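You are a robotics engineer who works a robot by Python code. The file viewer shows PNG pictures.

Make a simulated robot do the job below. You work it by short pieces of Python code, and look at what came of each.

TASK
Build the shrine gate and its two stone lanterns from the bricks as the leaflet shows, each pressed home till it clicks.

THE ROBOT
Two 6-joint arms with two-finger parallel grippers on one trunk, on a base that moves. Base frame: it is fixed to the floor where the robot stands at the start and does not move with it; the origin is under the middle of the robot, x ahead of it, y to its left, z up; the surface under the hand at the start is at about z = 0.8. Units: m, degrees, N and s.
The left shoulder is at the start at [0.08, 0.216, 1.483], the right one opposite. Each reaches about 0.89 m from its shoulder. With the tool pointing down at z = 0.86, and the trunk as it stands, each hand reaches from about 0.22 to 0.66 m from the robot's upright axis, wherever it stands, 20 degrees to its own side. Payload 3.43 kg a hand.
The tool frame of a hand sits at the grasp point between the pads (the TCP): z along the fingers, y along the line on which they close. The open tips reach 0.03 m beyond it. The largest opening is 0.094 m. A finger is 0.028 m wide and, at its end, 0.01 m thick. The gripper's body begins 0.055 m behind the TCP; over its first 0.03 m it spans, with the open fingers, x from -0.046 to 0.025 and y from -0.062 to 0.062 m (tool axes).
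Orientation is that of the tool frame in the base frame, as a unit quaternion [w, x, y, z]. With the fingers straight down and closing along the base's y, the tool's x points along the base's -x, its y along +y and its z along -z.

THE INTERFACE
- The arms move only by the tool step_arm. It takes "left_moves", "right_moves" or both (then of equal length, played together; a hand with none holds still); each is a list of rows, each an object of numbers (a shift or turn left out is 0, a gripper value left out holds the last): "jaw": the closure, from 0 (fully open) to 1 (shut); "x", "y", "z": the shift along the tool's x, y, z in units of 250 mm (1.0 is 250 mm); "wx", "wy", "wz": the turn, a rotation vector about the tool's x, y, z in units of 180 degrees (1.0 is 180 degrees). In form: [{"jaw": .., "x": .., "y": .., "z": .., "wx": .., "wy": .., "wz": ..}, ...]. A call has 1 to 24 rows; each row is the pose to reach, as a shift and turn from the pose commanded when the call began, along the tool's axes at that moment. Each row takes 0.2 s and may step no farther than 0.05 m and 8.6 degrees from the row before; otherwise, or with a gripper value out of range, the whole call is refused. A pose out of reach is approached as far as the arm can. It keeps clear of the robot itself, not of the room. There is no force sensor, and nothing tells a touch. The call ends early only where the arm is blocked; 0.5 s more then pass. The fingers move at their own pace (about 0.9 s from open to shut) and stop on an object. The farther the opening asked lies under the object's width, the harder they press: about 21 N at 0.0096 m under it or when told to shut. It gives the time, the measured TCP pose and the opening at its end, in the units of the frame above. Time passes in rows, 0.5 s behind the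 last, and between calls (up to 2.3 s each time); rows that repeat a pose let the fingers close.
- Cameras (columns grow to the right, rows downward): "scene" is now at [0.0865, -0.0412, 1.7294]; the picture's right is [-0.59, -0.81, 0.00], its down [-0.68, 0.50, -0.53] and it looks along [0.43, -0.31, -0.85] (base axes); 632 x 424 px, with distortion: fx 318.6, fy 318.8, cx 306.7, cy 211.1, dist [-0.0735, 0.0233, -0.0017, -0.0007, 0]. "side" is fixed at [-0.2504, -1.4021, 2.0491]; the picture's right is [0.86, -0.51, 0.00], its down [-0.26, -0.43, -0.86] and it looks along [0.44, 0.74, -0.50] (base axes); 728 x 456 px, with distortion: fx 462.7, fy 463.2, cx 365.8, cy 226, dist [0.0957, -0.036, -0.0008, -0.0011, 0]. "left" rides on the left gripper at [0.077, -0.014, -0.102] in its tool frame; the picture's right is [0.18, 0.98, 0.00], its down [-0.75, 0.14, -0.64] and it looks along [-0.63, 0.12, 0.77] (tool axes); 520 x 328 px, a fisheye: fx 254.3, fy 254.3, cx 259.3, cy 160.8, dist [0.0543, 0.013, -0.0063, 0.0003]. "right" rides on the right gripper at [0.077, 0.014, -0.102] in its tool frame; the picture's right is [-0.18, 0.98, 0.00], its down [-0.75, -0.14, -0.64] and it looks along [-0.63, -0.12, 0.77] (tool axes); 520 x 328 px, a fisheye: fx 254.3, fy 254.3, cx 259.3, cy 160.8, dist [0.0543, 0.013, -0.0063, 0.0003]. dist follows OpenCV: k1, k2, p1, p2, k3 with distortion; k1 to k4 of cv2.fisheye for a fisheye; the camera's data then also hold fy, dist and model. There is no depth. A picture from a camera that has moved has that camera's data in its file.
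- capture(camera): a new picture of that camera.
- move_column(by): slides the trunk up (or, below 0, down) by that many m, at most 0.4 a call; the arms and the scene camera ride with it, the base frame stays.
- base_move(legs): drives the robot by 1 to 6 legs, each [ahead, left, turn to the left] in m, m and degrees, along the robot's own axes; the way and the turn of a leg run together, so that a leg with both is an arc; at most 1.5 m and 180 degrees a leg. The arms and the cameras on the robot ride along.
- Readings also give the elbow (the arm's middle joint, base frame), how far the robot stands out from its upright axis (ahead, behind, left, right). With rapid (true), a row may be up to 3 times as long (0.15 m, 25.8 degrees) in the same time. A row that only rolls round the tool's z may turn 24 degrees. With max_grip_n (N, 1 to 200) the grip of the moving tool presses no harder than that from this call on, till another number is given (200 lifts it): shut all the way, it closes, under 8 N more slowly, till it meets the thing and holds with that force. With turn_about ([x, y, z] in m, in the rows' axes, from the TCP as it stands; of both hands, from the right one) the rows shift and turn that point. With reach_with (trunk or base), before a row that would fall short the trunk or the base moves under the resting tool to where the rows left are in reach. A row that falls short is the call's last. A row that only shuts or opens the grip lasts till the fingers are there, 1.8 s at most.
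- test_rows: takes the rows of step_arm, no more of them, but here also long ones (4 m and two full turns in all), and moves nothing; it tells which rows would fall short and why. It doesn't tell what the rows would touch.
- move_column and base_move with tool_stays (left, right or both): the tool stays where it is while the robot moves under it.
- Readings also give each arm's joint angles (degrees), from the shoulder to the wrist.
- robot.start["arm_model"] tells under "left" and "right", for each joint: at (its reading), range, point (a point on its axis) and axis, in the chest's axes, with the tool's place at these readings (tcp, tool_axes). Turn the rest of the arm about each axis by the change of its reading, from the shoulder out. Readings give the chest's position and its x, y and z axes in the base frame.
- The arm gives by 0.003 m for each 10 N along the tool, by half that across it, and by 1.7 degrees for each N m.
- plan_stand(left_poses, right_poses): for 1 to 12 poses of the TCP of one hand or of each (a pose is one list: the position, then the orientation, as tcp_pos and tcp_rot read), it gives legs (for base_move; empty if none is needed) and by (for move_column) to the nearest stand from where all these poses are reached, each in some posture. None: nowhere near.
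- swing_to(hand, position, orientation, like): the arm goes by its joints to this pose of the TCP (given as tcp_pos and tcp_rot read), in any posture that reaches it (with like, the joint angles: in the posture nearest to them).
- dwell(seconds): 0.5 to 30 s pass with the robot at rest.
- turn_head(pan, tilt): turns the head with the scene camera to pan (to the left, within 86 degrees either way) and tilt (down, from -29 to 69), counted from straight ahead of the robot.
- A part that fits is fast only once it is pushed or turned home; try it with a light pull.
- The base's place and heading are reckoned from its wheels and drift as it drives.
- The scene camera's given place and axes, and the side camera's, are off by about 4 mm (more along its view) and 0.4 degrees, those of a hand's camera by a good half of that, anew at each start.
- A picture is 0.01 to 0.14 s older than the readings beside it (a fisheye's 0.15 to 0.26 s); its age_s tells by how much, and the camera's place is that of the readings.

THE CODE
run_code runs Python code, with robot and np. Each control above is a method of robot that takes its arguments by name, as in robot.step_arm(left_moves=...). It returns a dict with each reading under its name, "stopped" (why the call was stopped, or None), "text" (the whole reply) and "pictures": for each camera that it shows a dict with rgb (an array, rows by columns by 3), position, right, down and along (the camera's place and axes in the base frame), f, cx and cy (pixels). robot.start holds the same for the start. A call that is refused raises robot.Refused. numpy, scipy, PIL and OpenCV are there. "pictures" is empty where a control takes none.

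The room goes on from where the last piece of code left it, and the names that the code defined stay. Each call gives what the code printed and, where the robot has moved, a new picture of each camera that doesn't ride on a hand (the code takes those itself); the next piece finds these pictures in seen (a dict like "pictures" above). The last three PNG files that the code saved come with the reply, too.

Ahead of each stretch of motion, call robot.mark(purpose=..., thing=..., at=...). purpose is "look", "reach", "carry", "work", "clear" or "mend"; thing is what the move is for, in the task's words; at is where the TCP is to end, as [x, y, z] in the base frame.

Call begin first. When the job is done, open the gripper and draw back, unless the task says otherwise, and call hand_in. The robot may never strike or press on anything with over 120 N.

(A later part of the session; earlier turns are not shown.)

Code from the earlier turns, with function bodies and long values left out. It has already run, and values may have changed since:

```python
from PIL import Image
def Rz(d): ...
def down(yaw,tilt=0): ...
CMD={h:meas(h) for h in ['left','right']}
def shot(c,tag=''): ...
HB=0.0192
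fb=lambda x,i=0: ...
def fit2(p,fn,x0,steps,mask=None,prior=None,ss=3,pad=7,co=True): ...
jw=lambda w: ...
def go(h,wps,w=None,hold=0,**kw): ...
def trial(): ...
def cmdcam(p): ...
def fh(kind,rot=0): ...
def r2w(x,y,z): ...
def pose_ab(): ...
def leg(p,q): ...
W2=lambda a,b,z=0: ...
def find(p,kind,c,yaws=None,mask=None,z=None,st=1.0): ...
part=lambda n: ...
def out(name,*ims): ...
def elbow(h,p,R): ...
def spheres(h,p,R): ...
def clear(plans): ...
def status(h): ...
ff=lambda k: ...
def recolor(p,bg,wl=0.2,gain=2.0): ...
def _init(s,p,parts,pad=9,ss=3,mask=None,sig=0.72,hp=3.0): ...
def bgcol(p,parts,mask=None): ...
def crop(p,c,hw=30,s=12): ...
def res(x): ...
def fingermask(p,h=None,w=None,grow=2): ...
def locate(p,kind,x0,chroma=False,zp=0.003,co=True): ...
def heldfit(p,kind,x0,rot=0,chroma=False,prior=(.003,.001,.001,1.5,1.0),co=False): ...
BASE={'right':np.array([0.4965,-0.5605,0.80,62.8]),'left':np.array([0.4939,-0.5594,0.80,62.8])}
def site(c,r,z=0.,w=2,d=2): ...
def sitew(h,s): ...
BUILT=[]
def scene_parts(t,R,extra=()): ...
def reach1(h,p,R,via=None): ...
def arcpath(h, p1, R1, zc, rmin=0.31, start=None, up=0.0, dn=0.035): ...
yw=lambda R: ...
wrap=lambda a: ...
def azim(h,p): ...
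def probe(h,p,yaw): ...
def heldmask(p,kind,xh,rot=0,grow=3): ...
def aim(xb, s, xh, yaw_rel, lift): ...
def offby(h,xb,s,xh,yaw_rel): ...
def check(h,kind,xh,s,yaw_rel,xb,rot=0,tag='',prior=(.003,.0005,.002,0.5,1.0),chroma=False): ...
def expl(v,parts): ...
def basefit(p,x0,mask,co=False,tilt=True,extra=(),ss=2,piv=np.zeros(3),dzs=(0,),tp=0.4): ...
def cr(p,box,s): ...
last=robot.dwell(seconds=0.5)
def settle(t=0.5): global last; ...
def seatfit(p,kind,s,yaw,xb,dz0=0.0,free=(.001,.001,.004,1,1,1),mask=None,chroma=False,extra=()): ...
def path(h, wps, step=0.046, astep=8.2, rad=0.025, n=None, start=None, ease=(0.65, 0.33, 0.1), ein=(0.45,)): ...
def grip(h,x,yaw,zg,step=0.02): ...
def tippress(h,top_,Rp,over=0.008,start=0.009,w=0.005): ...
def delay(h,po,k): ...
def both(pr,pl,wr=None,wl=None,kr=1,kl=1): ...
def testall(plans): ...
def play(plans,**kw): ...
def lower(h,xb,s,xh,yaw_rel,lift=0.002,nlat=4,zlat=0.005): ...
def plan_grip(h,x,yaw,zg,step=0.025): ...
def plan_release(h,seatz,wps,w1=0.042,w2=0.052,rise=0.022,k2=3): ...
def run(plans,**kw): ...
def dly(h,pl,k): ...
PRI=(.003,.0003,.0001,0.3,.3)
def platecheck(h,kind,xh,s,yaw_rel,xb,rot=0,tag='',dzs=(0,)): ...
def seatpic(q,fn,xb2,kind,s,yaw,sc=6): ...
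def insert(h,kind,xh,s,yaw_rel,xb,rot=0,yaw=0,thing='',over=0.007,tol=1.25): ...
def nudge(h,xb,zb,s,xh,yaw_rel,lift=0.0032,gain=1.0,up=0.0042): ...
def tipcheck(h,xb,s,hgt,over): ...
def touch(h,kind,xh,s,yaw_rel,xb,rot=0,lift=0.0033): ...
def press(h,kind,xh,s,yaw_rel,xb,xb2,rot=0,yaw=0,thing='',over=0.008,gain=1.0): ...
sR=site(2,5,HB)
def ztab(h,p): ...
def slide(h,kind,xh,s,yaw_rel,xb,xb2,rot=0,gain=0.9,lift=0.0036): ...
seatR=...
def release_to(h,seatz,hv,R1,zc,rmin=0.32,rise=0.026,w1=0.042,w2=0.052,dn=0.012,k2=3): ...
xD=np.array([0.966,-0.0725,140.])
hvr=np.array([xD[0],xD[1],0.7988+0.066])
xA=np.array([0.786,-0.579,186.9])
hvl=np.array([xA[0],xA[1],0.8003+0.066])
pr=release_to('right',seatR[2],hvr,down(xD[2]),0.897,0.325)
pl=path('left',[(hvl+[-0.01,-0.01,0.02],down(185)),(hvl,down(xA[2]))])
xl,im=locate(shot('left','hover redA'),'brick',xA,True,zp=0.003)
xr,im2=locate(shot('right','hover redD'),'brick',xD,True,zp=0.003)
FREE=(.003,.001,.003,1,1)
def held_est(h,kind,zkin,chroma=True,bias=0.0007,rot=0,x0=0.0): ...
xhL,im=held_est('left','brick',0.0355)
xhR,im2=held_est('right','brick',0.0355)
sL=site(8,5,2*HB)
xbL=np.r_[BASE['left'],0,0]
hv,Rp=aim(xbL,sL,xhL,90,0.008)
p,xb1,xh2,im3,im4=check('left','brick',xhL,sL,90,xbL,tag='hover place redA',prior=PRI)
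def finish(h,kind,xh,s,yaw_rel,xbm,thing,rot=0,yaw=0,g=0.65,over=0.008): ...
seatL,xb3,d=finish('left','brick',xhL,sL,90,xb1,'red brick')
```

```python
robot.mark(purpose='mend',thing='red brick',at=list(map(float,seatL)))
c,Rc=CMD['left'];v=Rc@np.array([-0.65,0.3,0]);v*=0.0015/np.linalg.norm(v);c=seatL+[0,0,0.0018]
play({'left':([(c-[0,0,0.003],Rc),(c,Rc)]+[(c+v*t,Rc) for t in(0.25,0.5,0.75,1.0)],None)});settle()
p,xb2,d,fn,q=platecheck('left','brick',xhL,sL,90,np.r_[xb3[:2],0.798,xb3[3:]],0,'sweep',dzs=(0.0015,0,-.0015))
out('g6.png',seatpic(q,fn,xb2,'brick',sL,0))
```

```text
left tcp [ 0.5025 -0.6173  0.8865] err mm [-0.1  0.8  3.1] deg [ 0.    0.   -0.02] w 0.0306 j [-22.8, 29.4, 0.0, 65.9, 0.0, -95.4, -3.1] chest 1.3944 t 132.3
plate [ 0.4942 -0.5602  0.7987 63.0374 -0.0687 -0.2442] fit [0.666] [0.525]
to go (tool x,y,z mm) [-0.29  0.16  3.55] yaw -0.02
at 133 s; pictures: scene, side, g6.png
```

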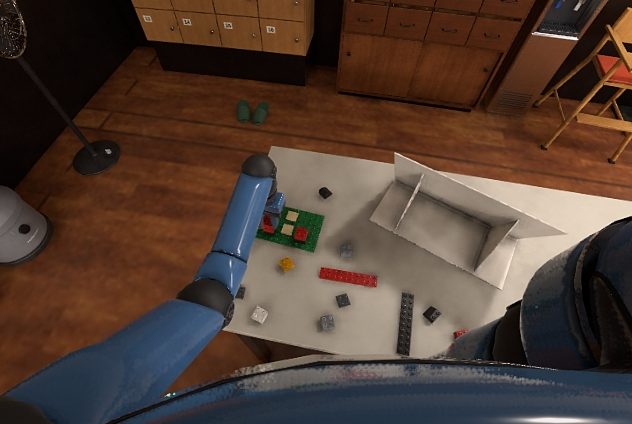

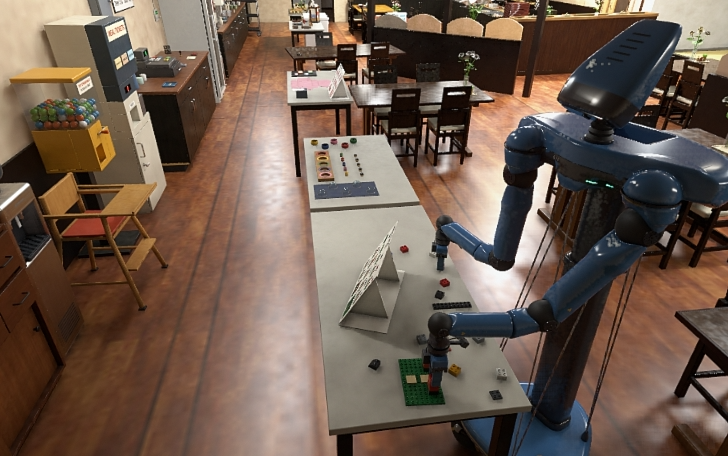

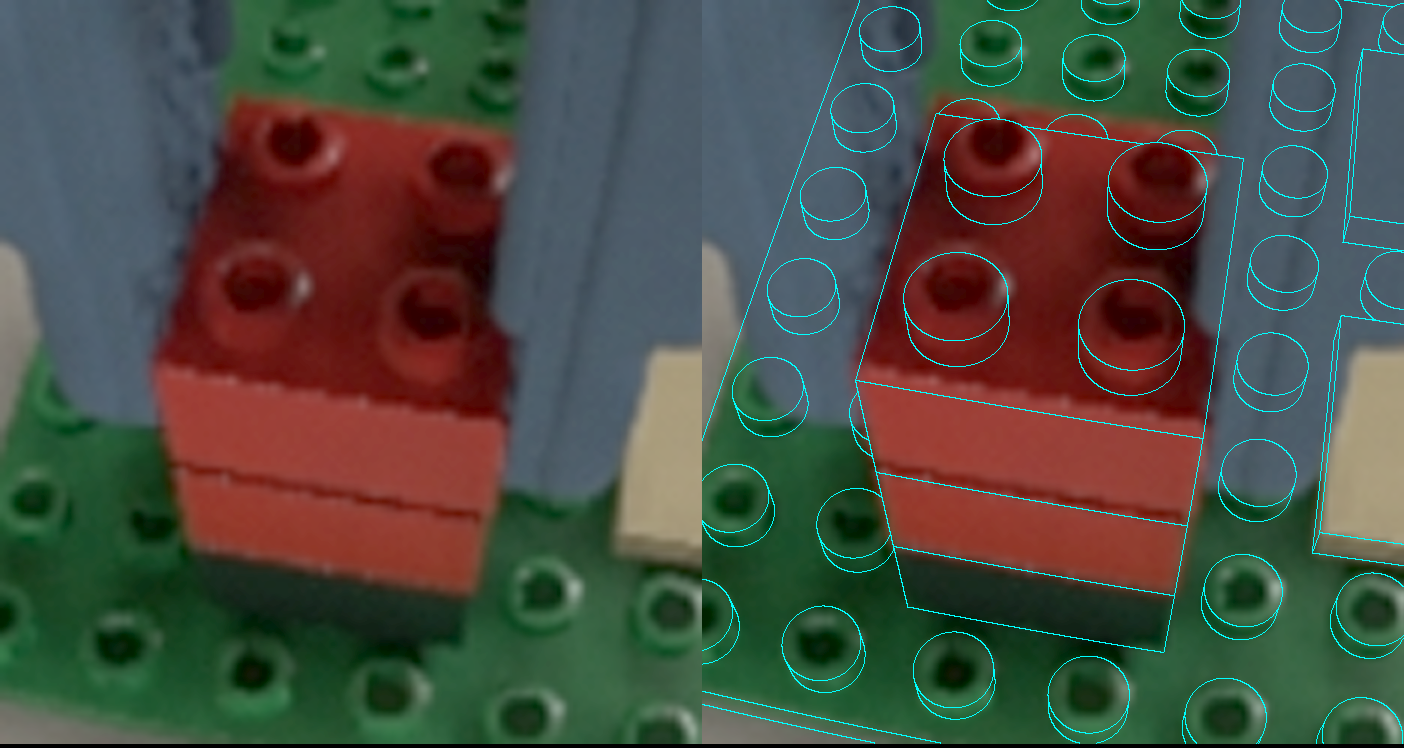

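```python
robot.mark(purpose='work',thing='red brick',at=list(map(float,seatL)))
c=seatL+v*0.7
play({'left':([(c+[0,0,dz],Rc) for dz in(-0.001,-0.004,-0.007,-0.0095,-0.0105)],None)})
p,xb3,d,fn,q=platecheck('left','brick',xhL,sL,90,np.r_[xb2[:2],0.79,xb2[3:]],0,'pressed',dzs=(0.0015,0,-.0015,-.003,-.0045))
heldfit(p,'brick',xhL,prior=FREE)
out('g6.png',seatpic(q,fn,xb3,'brick',sL,0))
```

```text
left tcp [ 0.5033 -0.6163  0.8797] err mm [0.2 1.8 8.6] deg [-0.16 -0.2   0.01] w 0.0307 j [-22.9, 29.9, 0.0, 64.1, 0.0, -94.2, -3.0] chest 1.3939 t 134.0
plate [ 0.4948 -0.5603  0.7872 62.9601 -0.0509 -0.4782] fit [0.687] [0.531]
to go (tool x,y,z mm) [-0.12  0.15  2.72] yaw -0.1
held mm [-2.9255  0.1185 37.3999] deg [-0.3127 -1.1547] fit [0.385]
at 134 s; pictures: scene, side, g6.png
```

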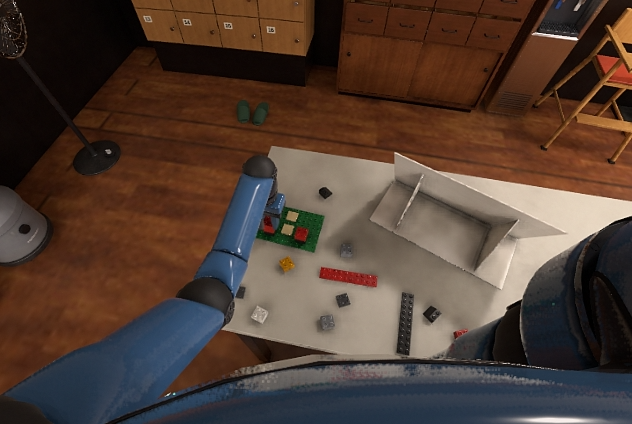

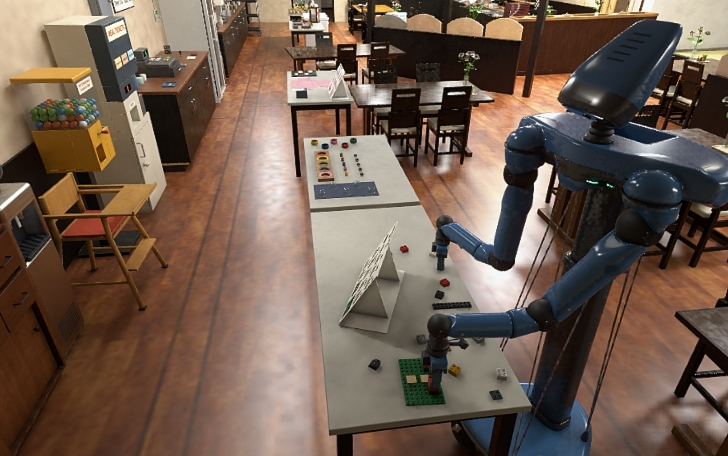

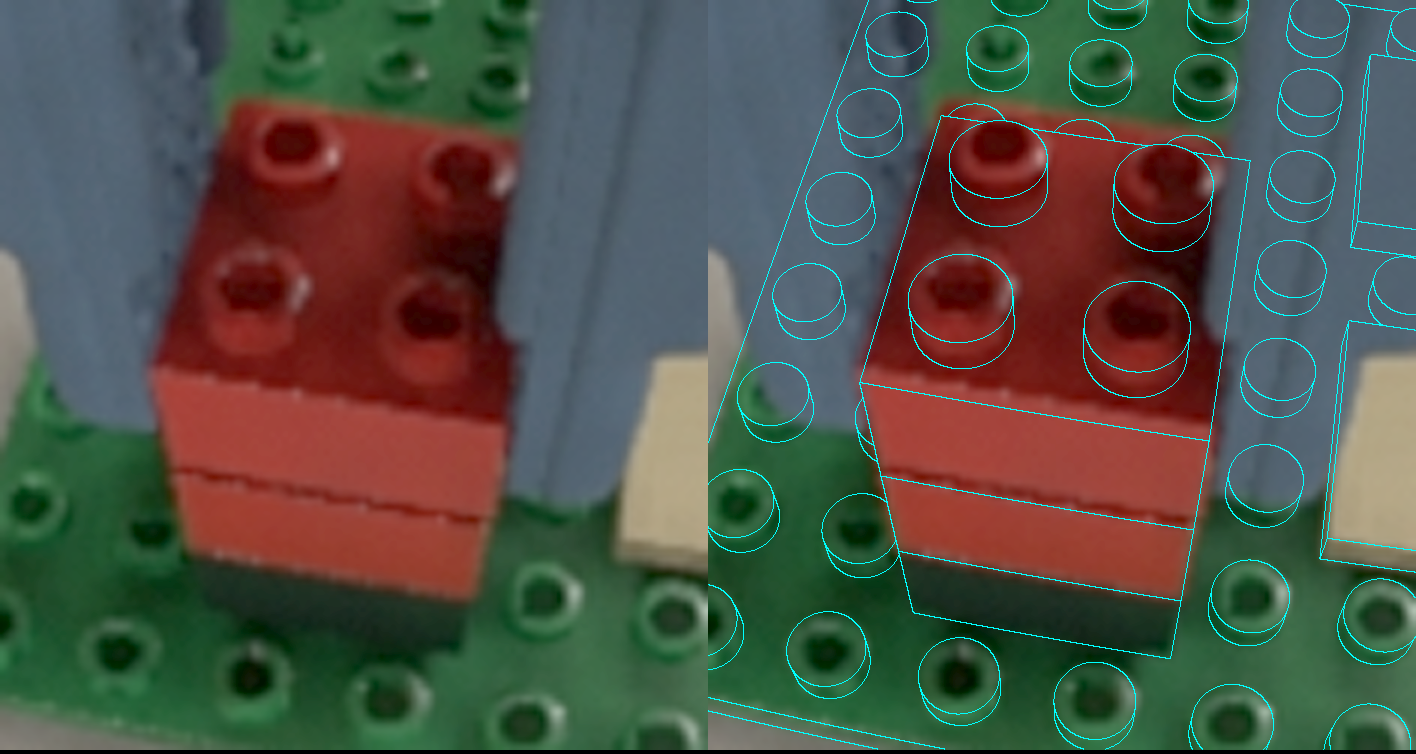

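```python
c=CMD['left'][0]
play({'left':([(c+[0,0,0.004],Rc),(c+[0,0,0.006],Rc)],None)})
p,xb3,d,fn,q=platecheck('left','brick',xhL,sL,90,np.r_[xb2[:2],0.797,xb2[3:]],0,'pressed',dzs=(0.003,0.0015,0,-.0015,-.003,-.0045))
heldfit(p,'brick',xhL,prior=FREE)
out('g6.png',seatpic(q,fn,xb3,'brick',sL,0))
```

```text
left tcp [ 0.5032 -0.6162  0.8797] err mm [0.1 1.9 2.6] deg [-0.14 -0.08  0.01] w 0.0306 j [-22.9, 29.6, 0.0, 64.8, 0.0, -94.4, -3.0] chest 1.3952 t 134.6
plate [ 0.4957 -0.5604  0.7976 63.2143  0.1144 -0.24  ] fit [0.689] [0.54]
to go (tool x,y,z mm) [ 0.97 -0.26 -1.6 ] yaw 0.16
held mm [-2.1467  0.1002 36.8832] deg [-0.5879 -0.2982] fit [0.324]
at 135 s; pictures: scene, side, g6.png
```

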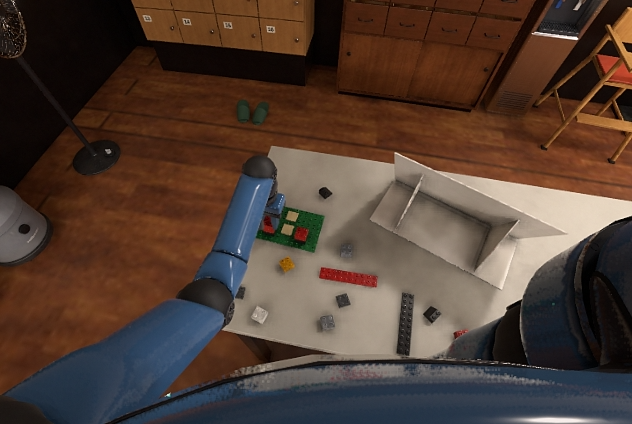

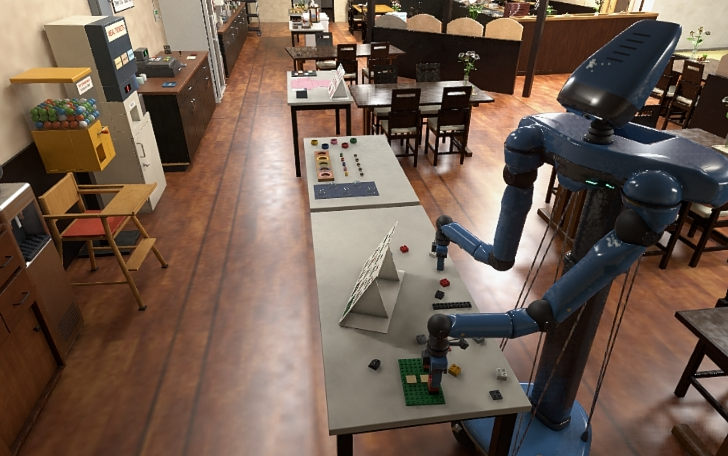

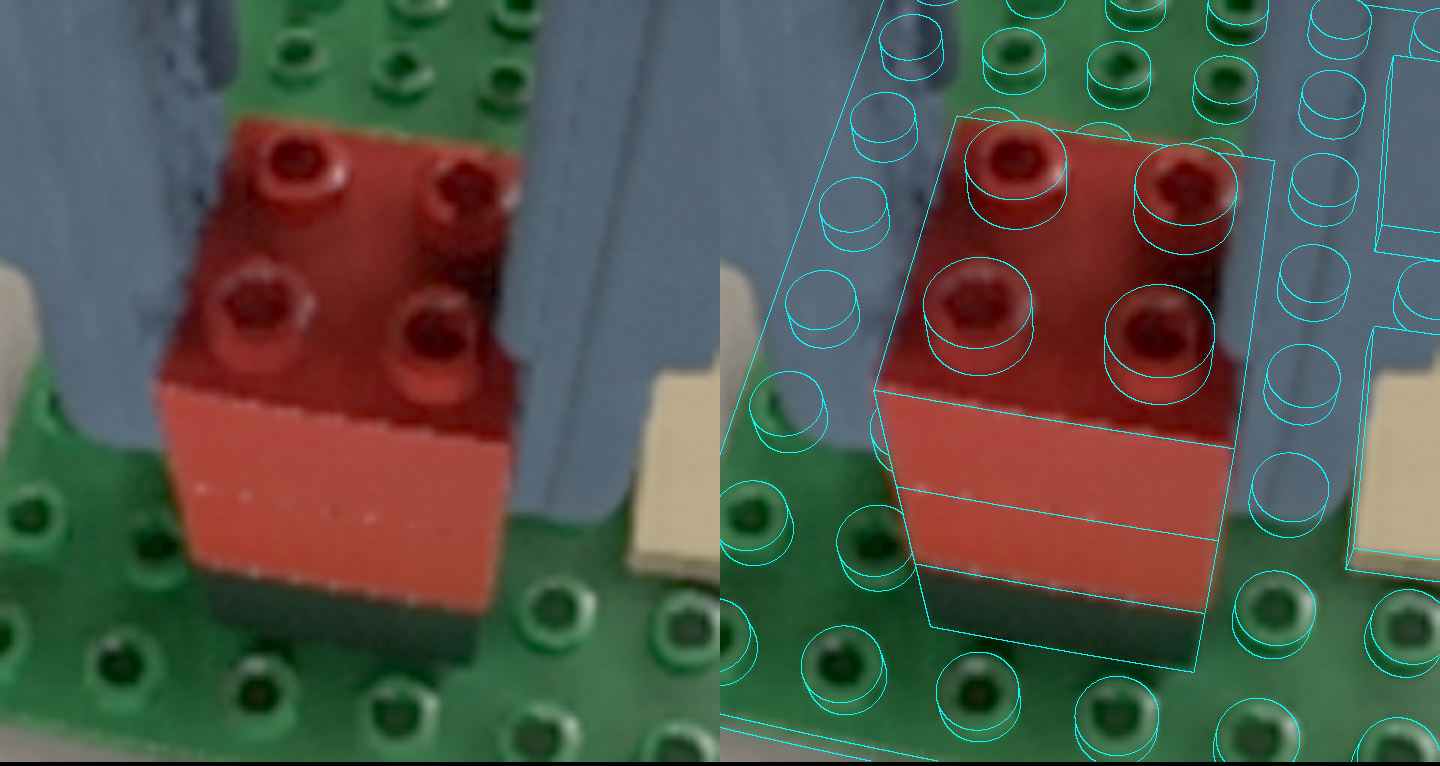

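```python
BUILT.append(('brick',sL,0));BASE['left']=np.array([0.4958,-0.5602,0.8006,63.05])
def press(h,kind,xh,s,yaw_rel,xb,xb2,rot=0,yaw=0,thing='',over=0.0105,gain=1.0):
    pp,Rp=aim(xb,s,xh,yaw_rel,0);p2,_=aim(xb2,s,xh,yaw_rel,0);c,Rc=CMD[h]
    d=np.r_[(p2-c)[:2]*gain,0];seat=np.r_[(c+d)[:2],pp[2]]
    robot.mark(purpose='work',thing=thing,at=list(map(float,seat)))
    k=int(np.ceil(np.linalg.norm(d)/0.0005)) if np.linalg.norm(d)>0.0004 else 0;k=min(k,3)
    z0=max(c[2],seat[2]+0.0036)
    po=[(np.r_[(c+d*(i+1)/k)[:2],z0],Rc) for i in range(k)]
    po+=[(seat+[0,0,dz],Rc) for dz in(0.001,-0.003,-0.62*over,-0.88*over,-0.98*over,-over,-0.004,-0.002)]
    play({h:(po,None)})
    x3=xb2.copy();x3[2]=xb[2]-0.002
    p,xb3,d,fn,q=platecheck(h,kind,xh,s,yaw_rel,x3,rot,'pressed',dzs=(0.003,0.0015,0,-.0015,-.003,-.0045))
    out('g6.png',seatpic(q,fn,xb3,kind,s,yaw));return seat,xb3,d,p
_finish=finish
def finish(*a,**k):
    k.setdefault('over',0.0105);return _finish(*a,**k)
pl=plan_release('left',0.8802,[((0.55,-0.665,0.92),down(162)),((0.645,-0.725,0.895),down(180))],rise=0.028)
sR=site(2,5,2*HB);xbR=np.r_[BASE['right'],0,0];hv,Rp=aim(xbR,sR,xhR,90,0.008)
pr=path('right',arcpath('right',hv,Rp,0.905,0.325,dn=0.012,up=0.045))
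robot.mark(purpose='carry',thing='red brick',at=list(map(float,hv-[0,0,0.008])))
run({'left':pl,'right':(pr,None)});settle()
p,xb1,xh2,im3,im4=check('right','brick',xhR,sR,90,xbR,tag='hover place redD',prior=PRI)
heldfit(p,'brick',xhR,prior=FREE)
out('g5.png',im3,im4)
```

```text
{'left': 11, 'right': 18} {'leaf': 0.078, 'arms': 0.044}
left tcp [ 0.6449 -0.7256  0.8956] err mm [-0.1 -0.6  0.6] deg [-0.   -0.11  0.23] w 0.0514 j [-16.1, 1.5, 0.0, 107.4, 0.0, -109.0, 17.4] chest 1.3951 t 138.5
right tcp [ 0.5442 -0.5307  0.8878] err mm [ 0.8 -4.5  2. ] deg [-0.06  0.25 -0.28] w 0.0306 j [-17.1, 18.3, 0.0, 83.9, 0.0, -101.9, 43.3] chest 1.3951 t 138.5
plate [ 0.4943 -0.5559  0.798  63.568   0.054  -0.554 ] fit [0.779] [0.613]
held mm [ 2.2558 -0.015  34.2154] deg [ 0.031  -0.1716] fit [0.266]
to go (tool x,y,z mm) [-1.    0.45  8.83] yaw 0.44
held mm [ 2.4063  0.0196 33.814 ] deg [ 0.0852 -0.3388] fit [0.267]
at 139 s; pictures: scene, side, g5.png
```

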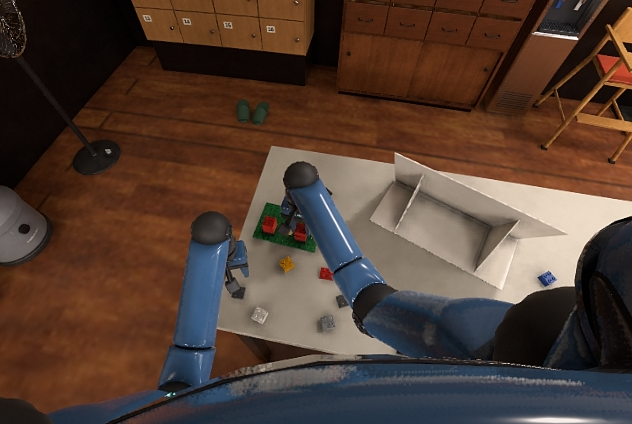

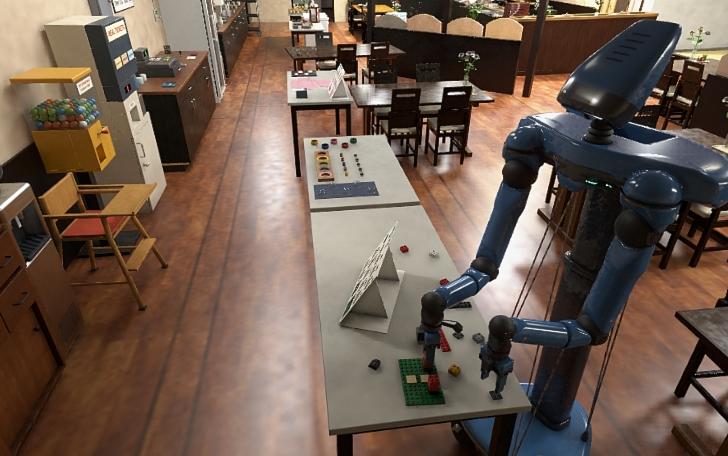

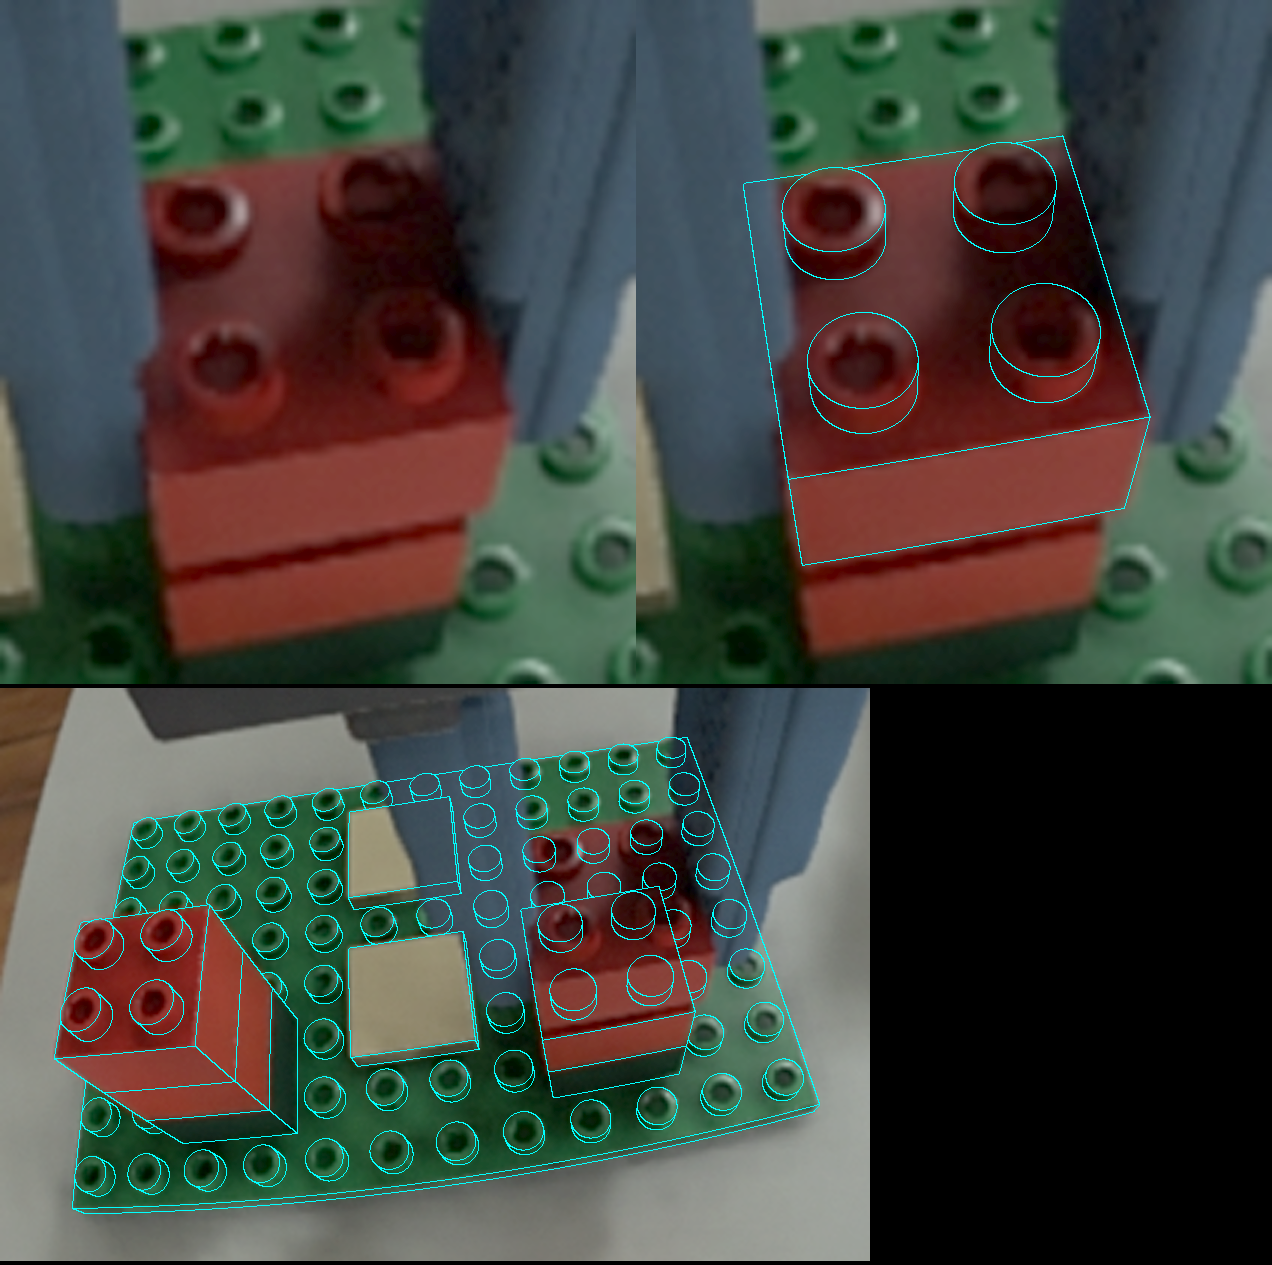

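```python
import inspect
xhR[0]=0.0023
seatR,xb3,d=finish('right','brick',xhR,sR,90,xb1,'red brick')
```

```text
right tcp [ 0.5442 -0.5298  0.8827] err mm [ 1.4 -3.6  2.4] deg [-0.11  0.03 -0.28] w 0.0306 j [-17.0, 18.4, 0.0, 82.8, 0.0, -100.9, 42.6] chest 1.3951 t 140.1
plate [ 0.4944 -0.5561  0.7977 63.5164 -0.0028 -0.4379] fit [0.772] [0.599]
to go (tool x,y,z mm) [-0.24  0.34  3.56] yaw -0.05
right tcp [ 0.5421 -0.5305  0.8807] err mm [-0.3 -4.1  5.7] deg [ 0.1   0.45 -0.28] w 0.0306 j [-17.0, 18.5, 0.0, 82.1, -0.1, -100.3, 42.7] chest 1.3946 t 142.2
plate [ 0.4943 -0.5559  0.7953 63.5887 -0.1195 -0.7232] fit [0.753] [0.588]
to go (tool x,y,z mm) [-0.25 -0.24  0.69] yaw 0.02
SEATED
at 142 s; pictures: scene, side, g6.png
```

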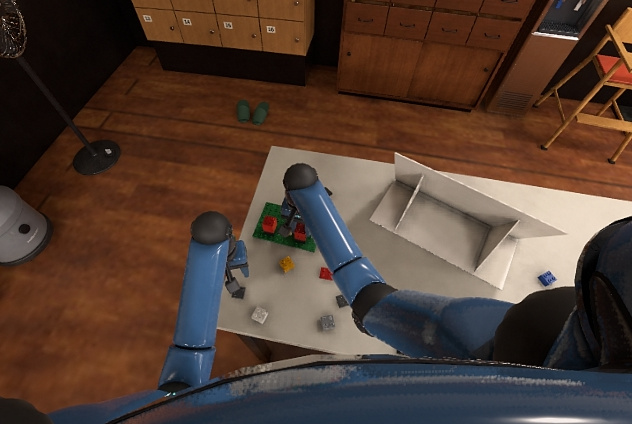

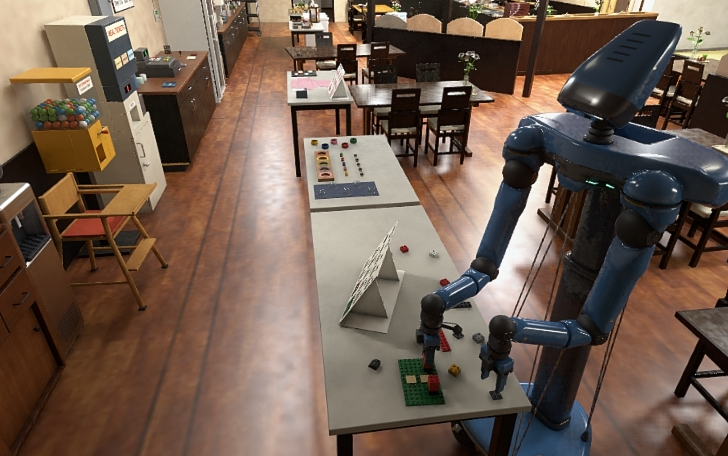

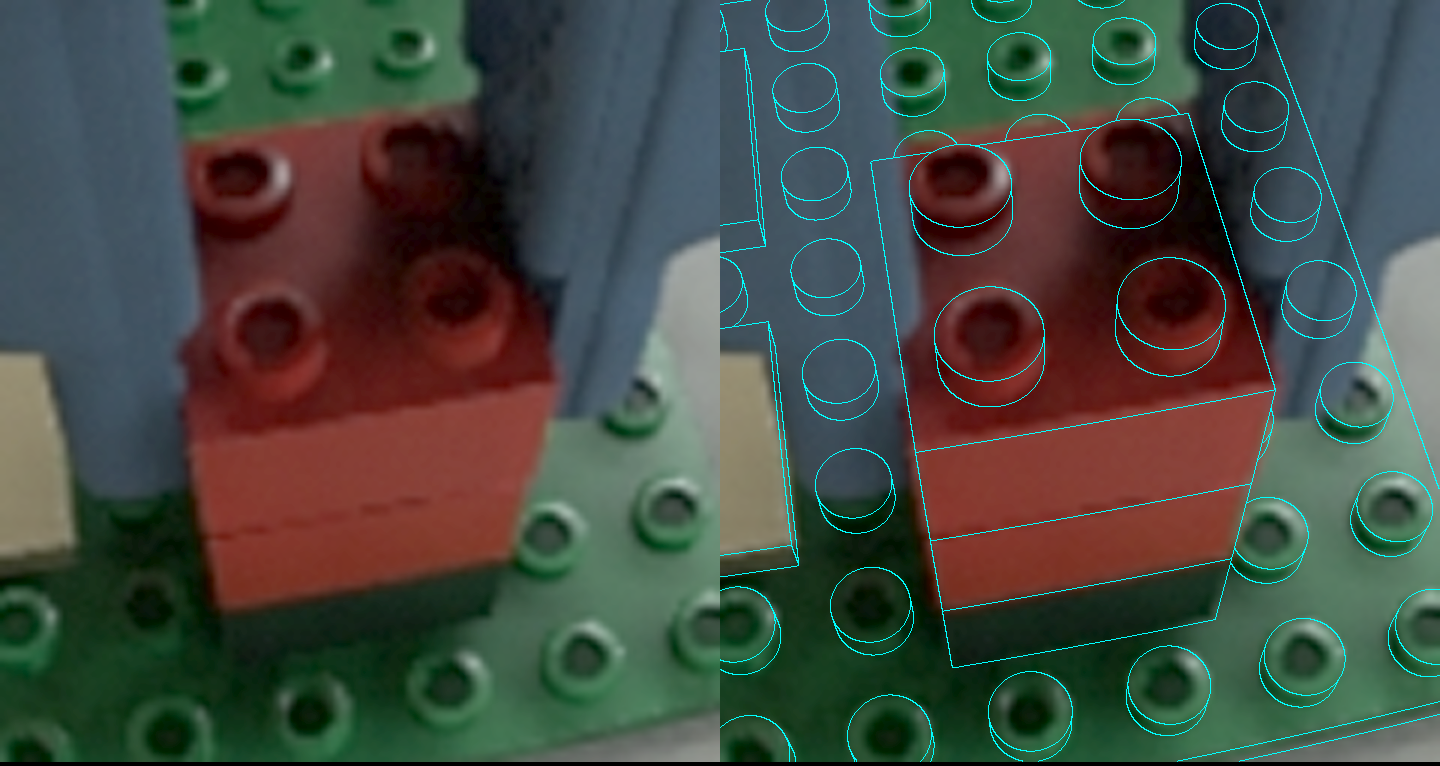

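```python
BUILT.append(('brick',sR,0));ZT=0.7987
hv=np.array([0.6864,-0.4213,ZT+0.068])
pl=release_to('right',seatR[2],hv,down(248.5),0.905,0.32)
robot.mark(purpose='reach',thing='red beam',at=list(map(float,hv)))
run({'right':pl});settle()
p=shot('right','prbeam')
xr,im=locate(p,'beam',[0.6864,-0.4213,68.5],chroma=True)
out('g1.png',im);Image.fromarray(p['rgb']).resize((1040,656),Image.LANCZOS).save('g2.png')
```

```text
{'right': 18} {'leaf': 0.158, 'arms': 0.043}
right tcp [ 0.6879 -0.4251  0.8704] err mm [ 1.5 -3.8  3.7] deg [-0.19  0.28 -0.26] w 0.0519 j [-5.6, -7.3, 0.0, 111.8, 0.1, -104.3, -63.6] chest 1.3955 t 146.5
located [ 0.6874 -0.4202  0.7965 69.0317] fit [0.831] coarse [ 0.6877 -0.4195  0.7972 69.0171]
at 147 s; pictures: scene, side, g1.png, g2.png
```

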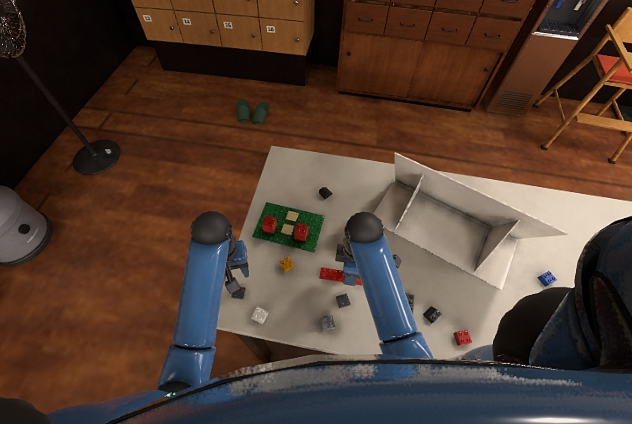

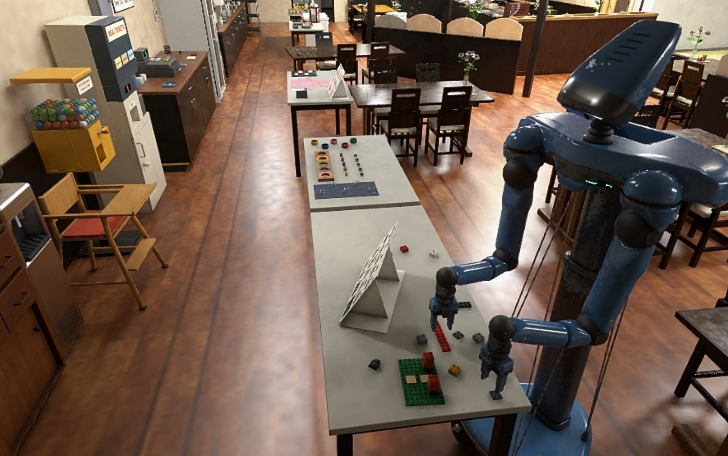

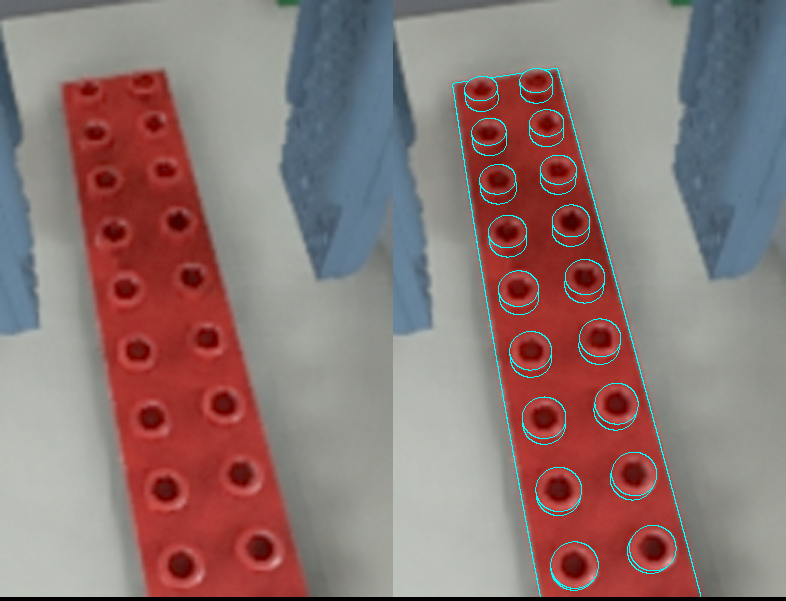

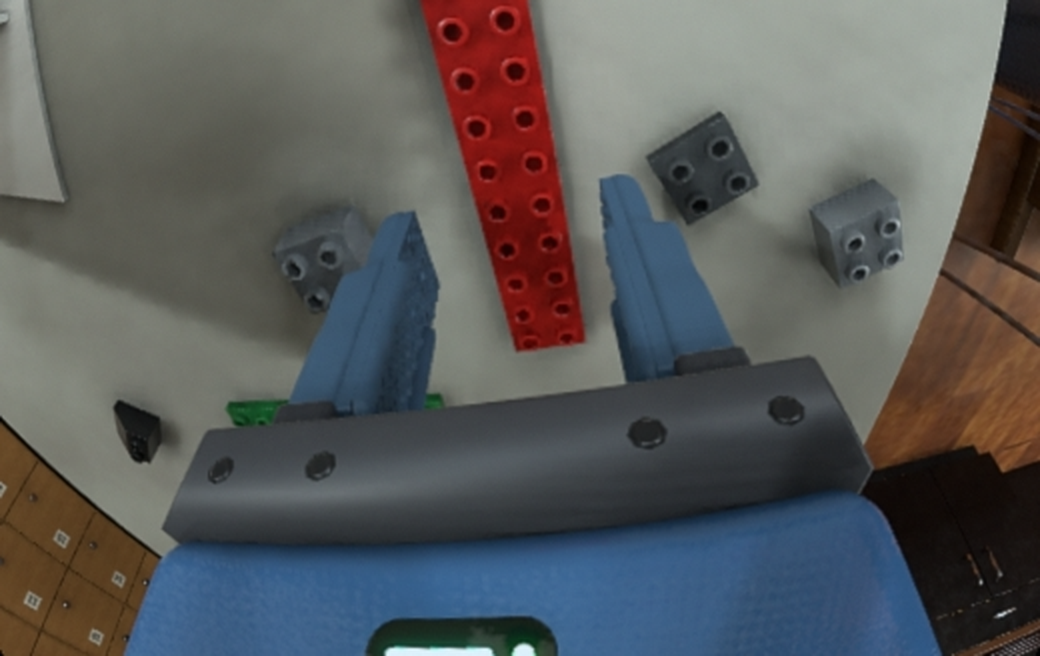

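```python
p_rbeam=p
zg=0.7966+0.0316
robot.mark(purpose='reach',thing='red beam',at=[float(xr[0]),float(xr[1]),zg])
play({'right':plan_grip('right',xr,xr[3]+180,zg)})
pg=shot('right','grip')
print(last['right_grip_width'],last['right_tcp_pos'])
xf,im=heldfit(pg,'beam',[0,0,0.0316,0,0],0,prior=FREE,chroma=True)
out('g1.png',im)
```

```text
right tcp [ 0.6892 -0.4239  0.8301] err mm [ 1.8 -3.7  1.9] deg [-0.13  0.19 -0.06] w 0.031 j [-5.3, -8.1, 0.0, 105.5, 0.1, -97.3, -64.7] chest 1.3955 t 149.5
0.031 [0.6892, -0.4239, 0.8301]
held mm [-1.3382  0.1874 30.0767] deg [-0.0012  0.089 ] fit [0.659]
at 150 s; pictures: scene, side, g1.png
```

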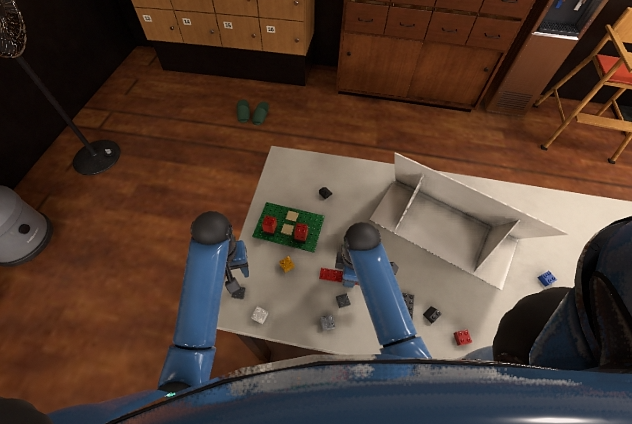

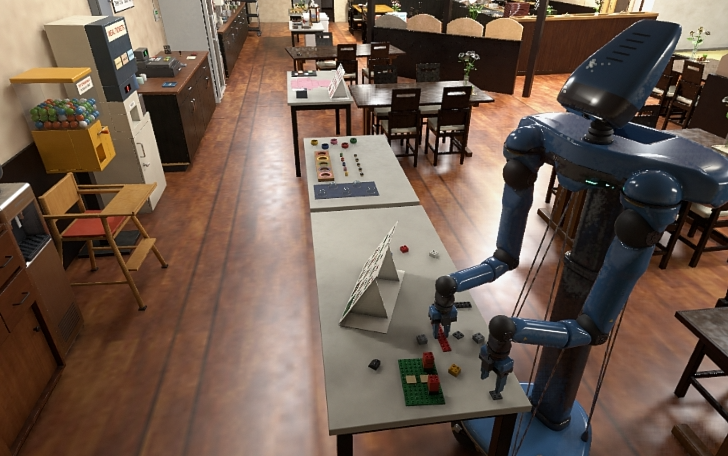

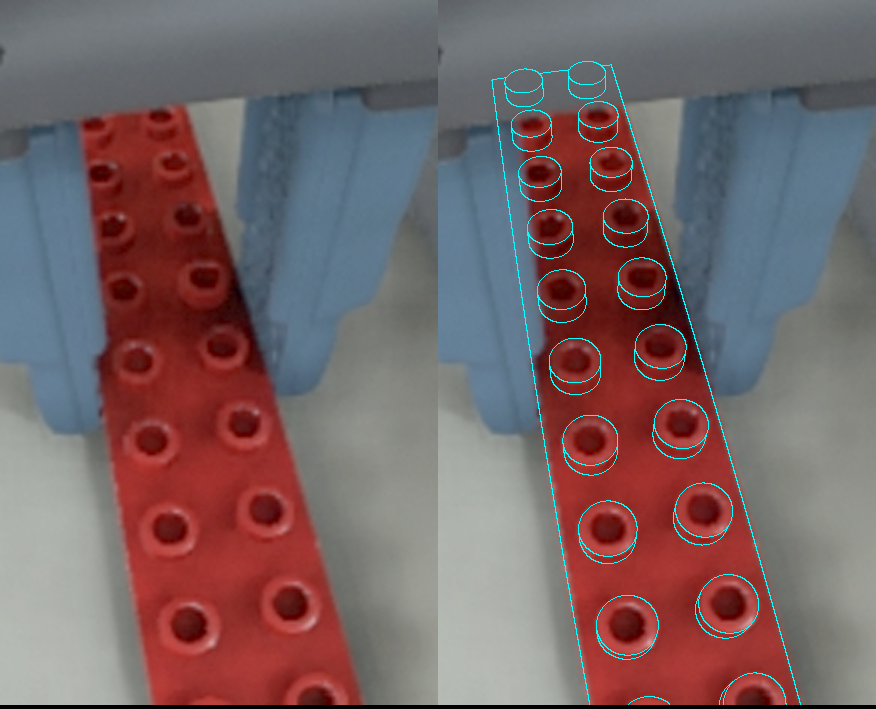

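```python
xhB=np.array([-0.0013,0.0,0.0300,0,0]);sB=site(1,5,3*HB,w=10)
xb0=np.r_[BASE['right'][:3],63.4]
pp,Rp=aim(xb0,sB,xhB,180,0.0085)
print(pp,yw(Rp))
c,Rc=CMD['right']
wps=[(c+[0,0,0.05],Rc),(np.r_[c[:2]+0.25*(pp-c)[:2],0.915],down(247.5)),(np.r_[c[:2]+0.85*(pp-c)[:2],0.92],Rp),(pp+[0,0,0.01],Rp),(pp,Rp)]
po=path('right',wps)
robot.mark(purpose='carry',thing='red beam',at=list(map(float,pp)))
run({'right':(po,None)});settle()
p,xb1,xh2,im,im2=check('right','beam',xhB,sB,180,xb0,0,'hovbeam',prior=(.003,.0005,.002,0.5,2.0))
out('g1.png',im,im2);Image.fromarray(p['rgb'][::-1,::-1]).resize((1560,984),Image.LANCZOS).save('g2.png')
```

```text
[ 0.524  -0.5689  0.9009] -116.59999999999998
{'right': 9} {'leaf': 0.171, 'arms': 0.038}
right tcp [ 0.5258 -0.5738  0.9019] err mm [ 1.8 -4.9  1. ] deg [ 0.    0.   -0.06] w 0.031 j [-21.2, 23.8, 0.0, 78.1, 0.1, -101.9, -43.1] chest 1.3955 t 151.7
plate [ 0.4914 -0.5534  0.7997 63.5123 -0.4408 -0.1521] fit [0.864] [0.705]
held mm [-1.1586  0.1591 30.0129] deg [-0.0423  0.2398] fit [0.338]
to go (tool x,y,z mm) [ 0.45 -4.31  7.18] yaw 0.15
at 152 s; pictures: scene, side, g1.png, g2.png
```

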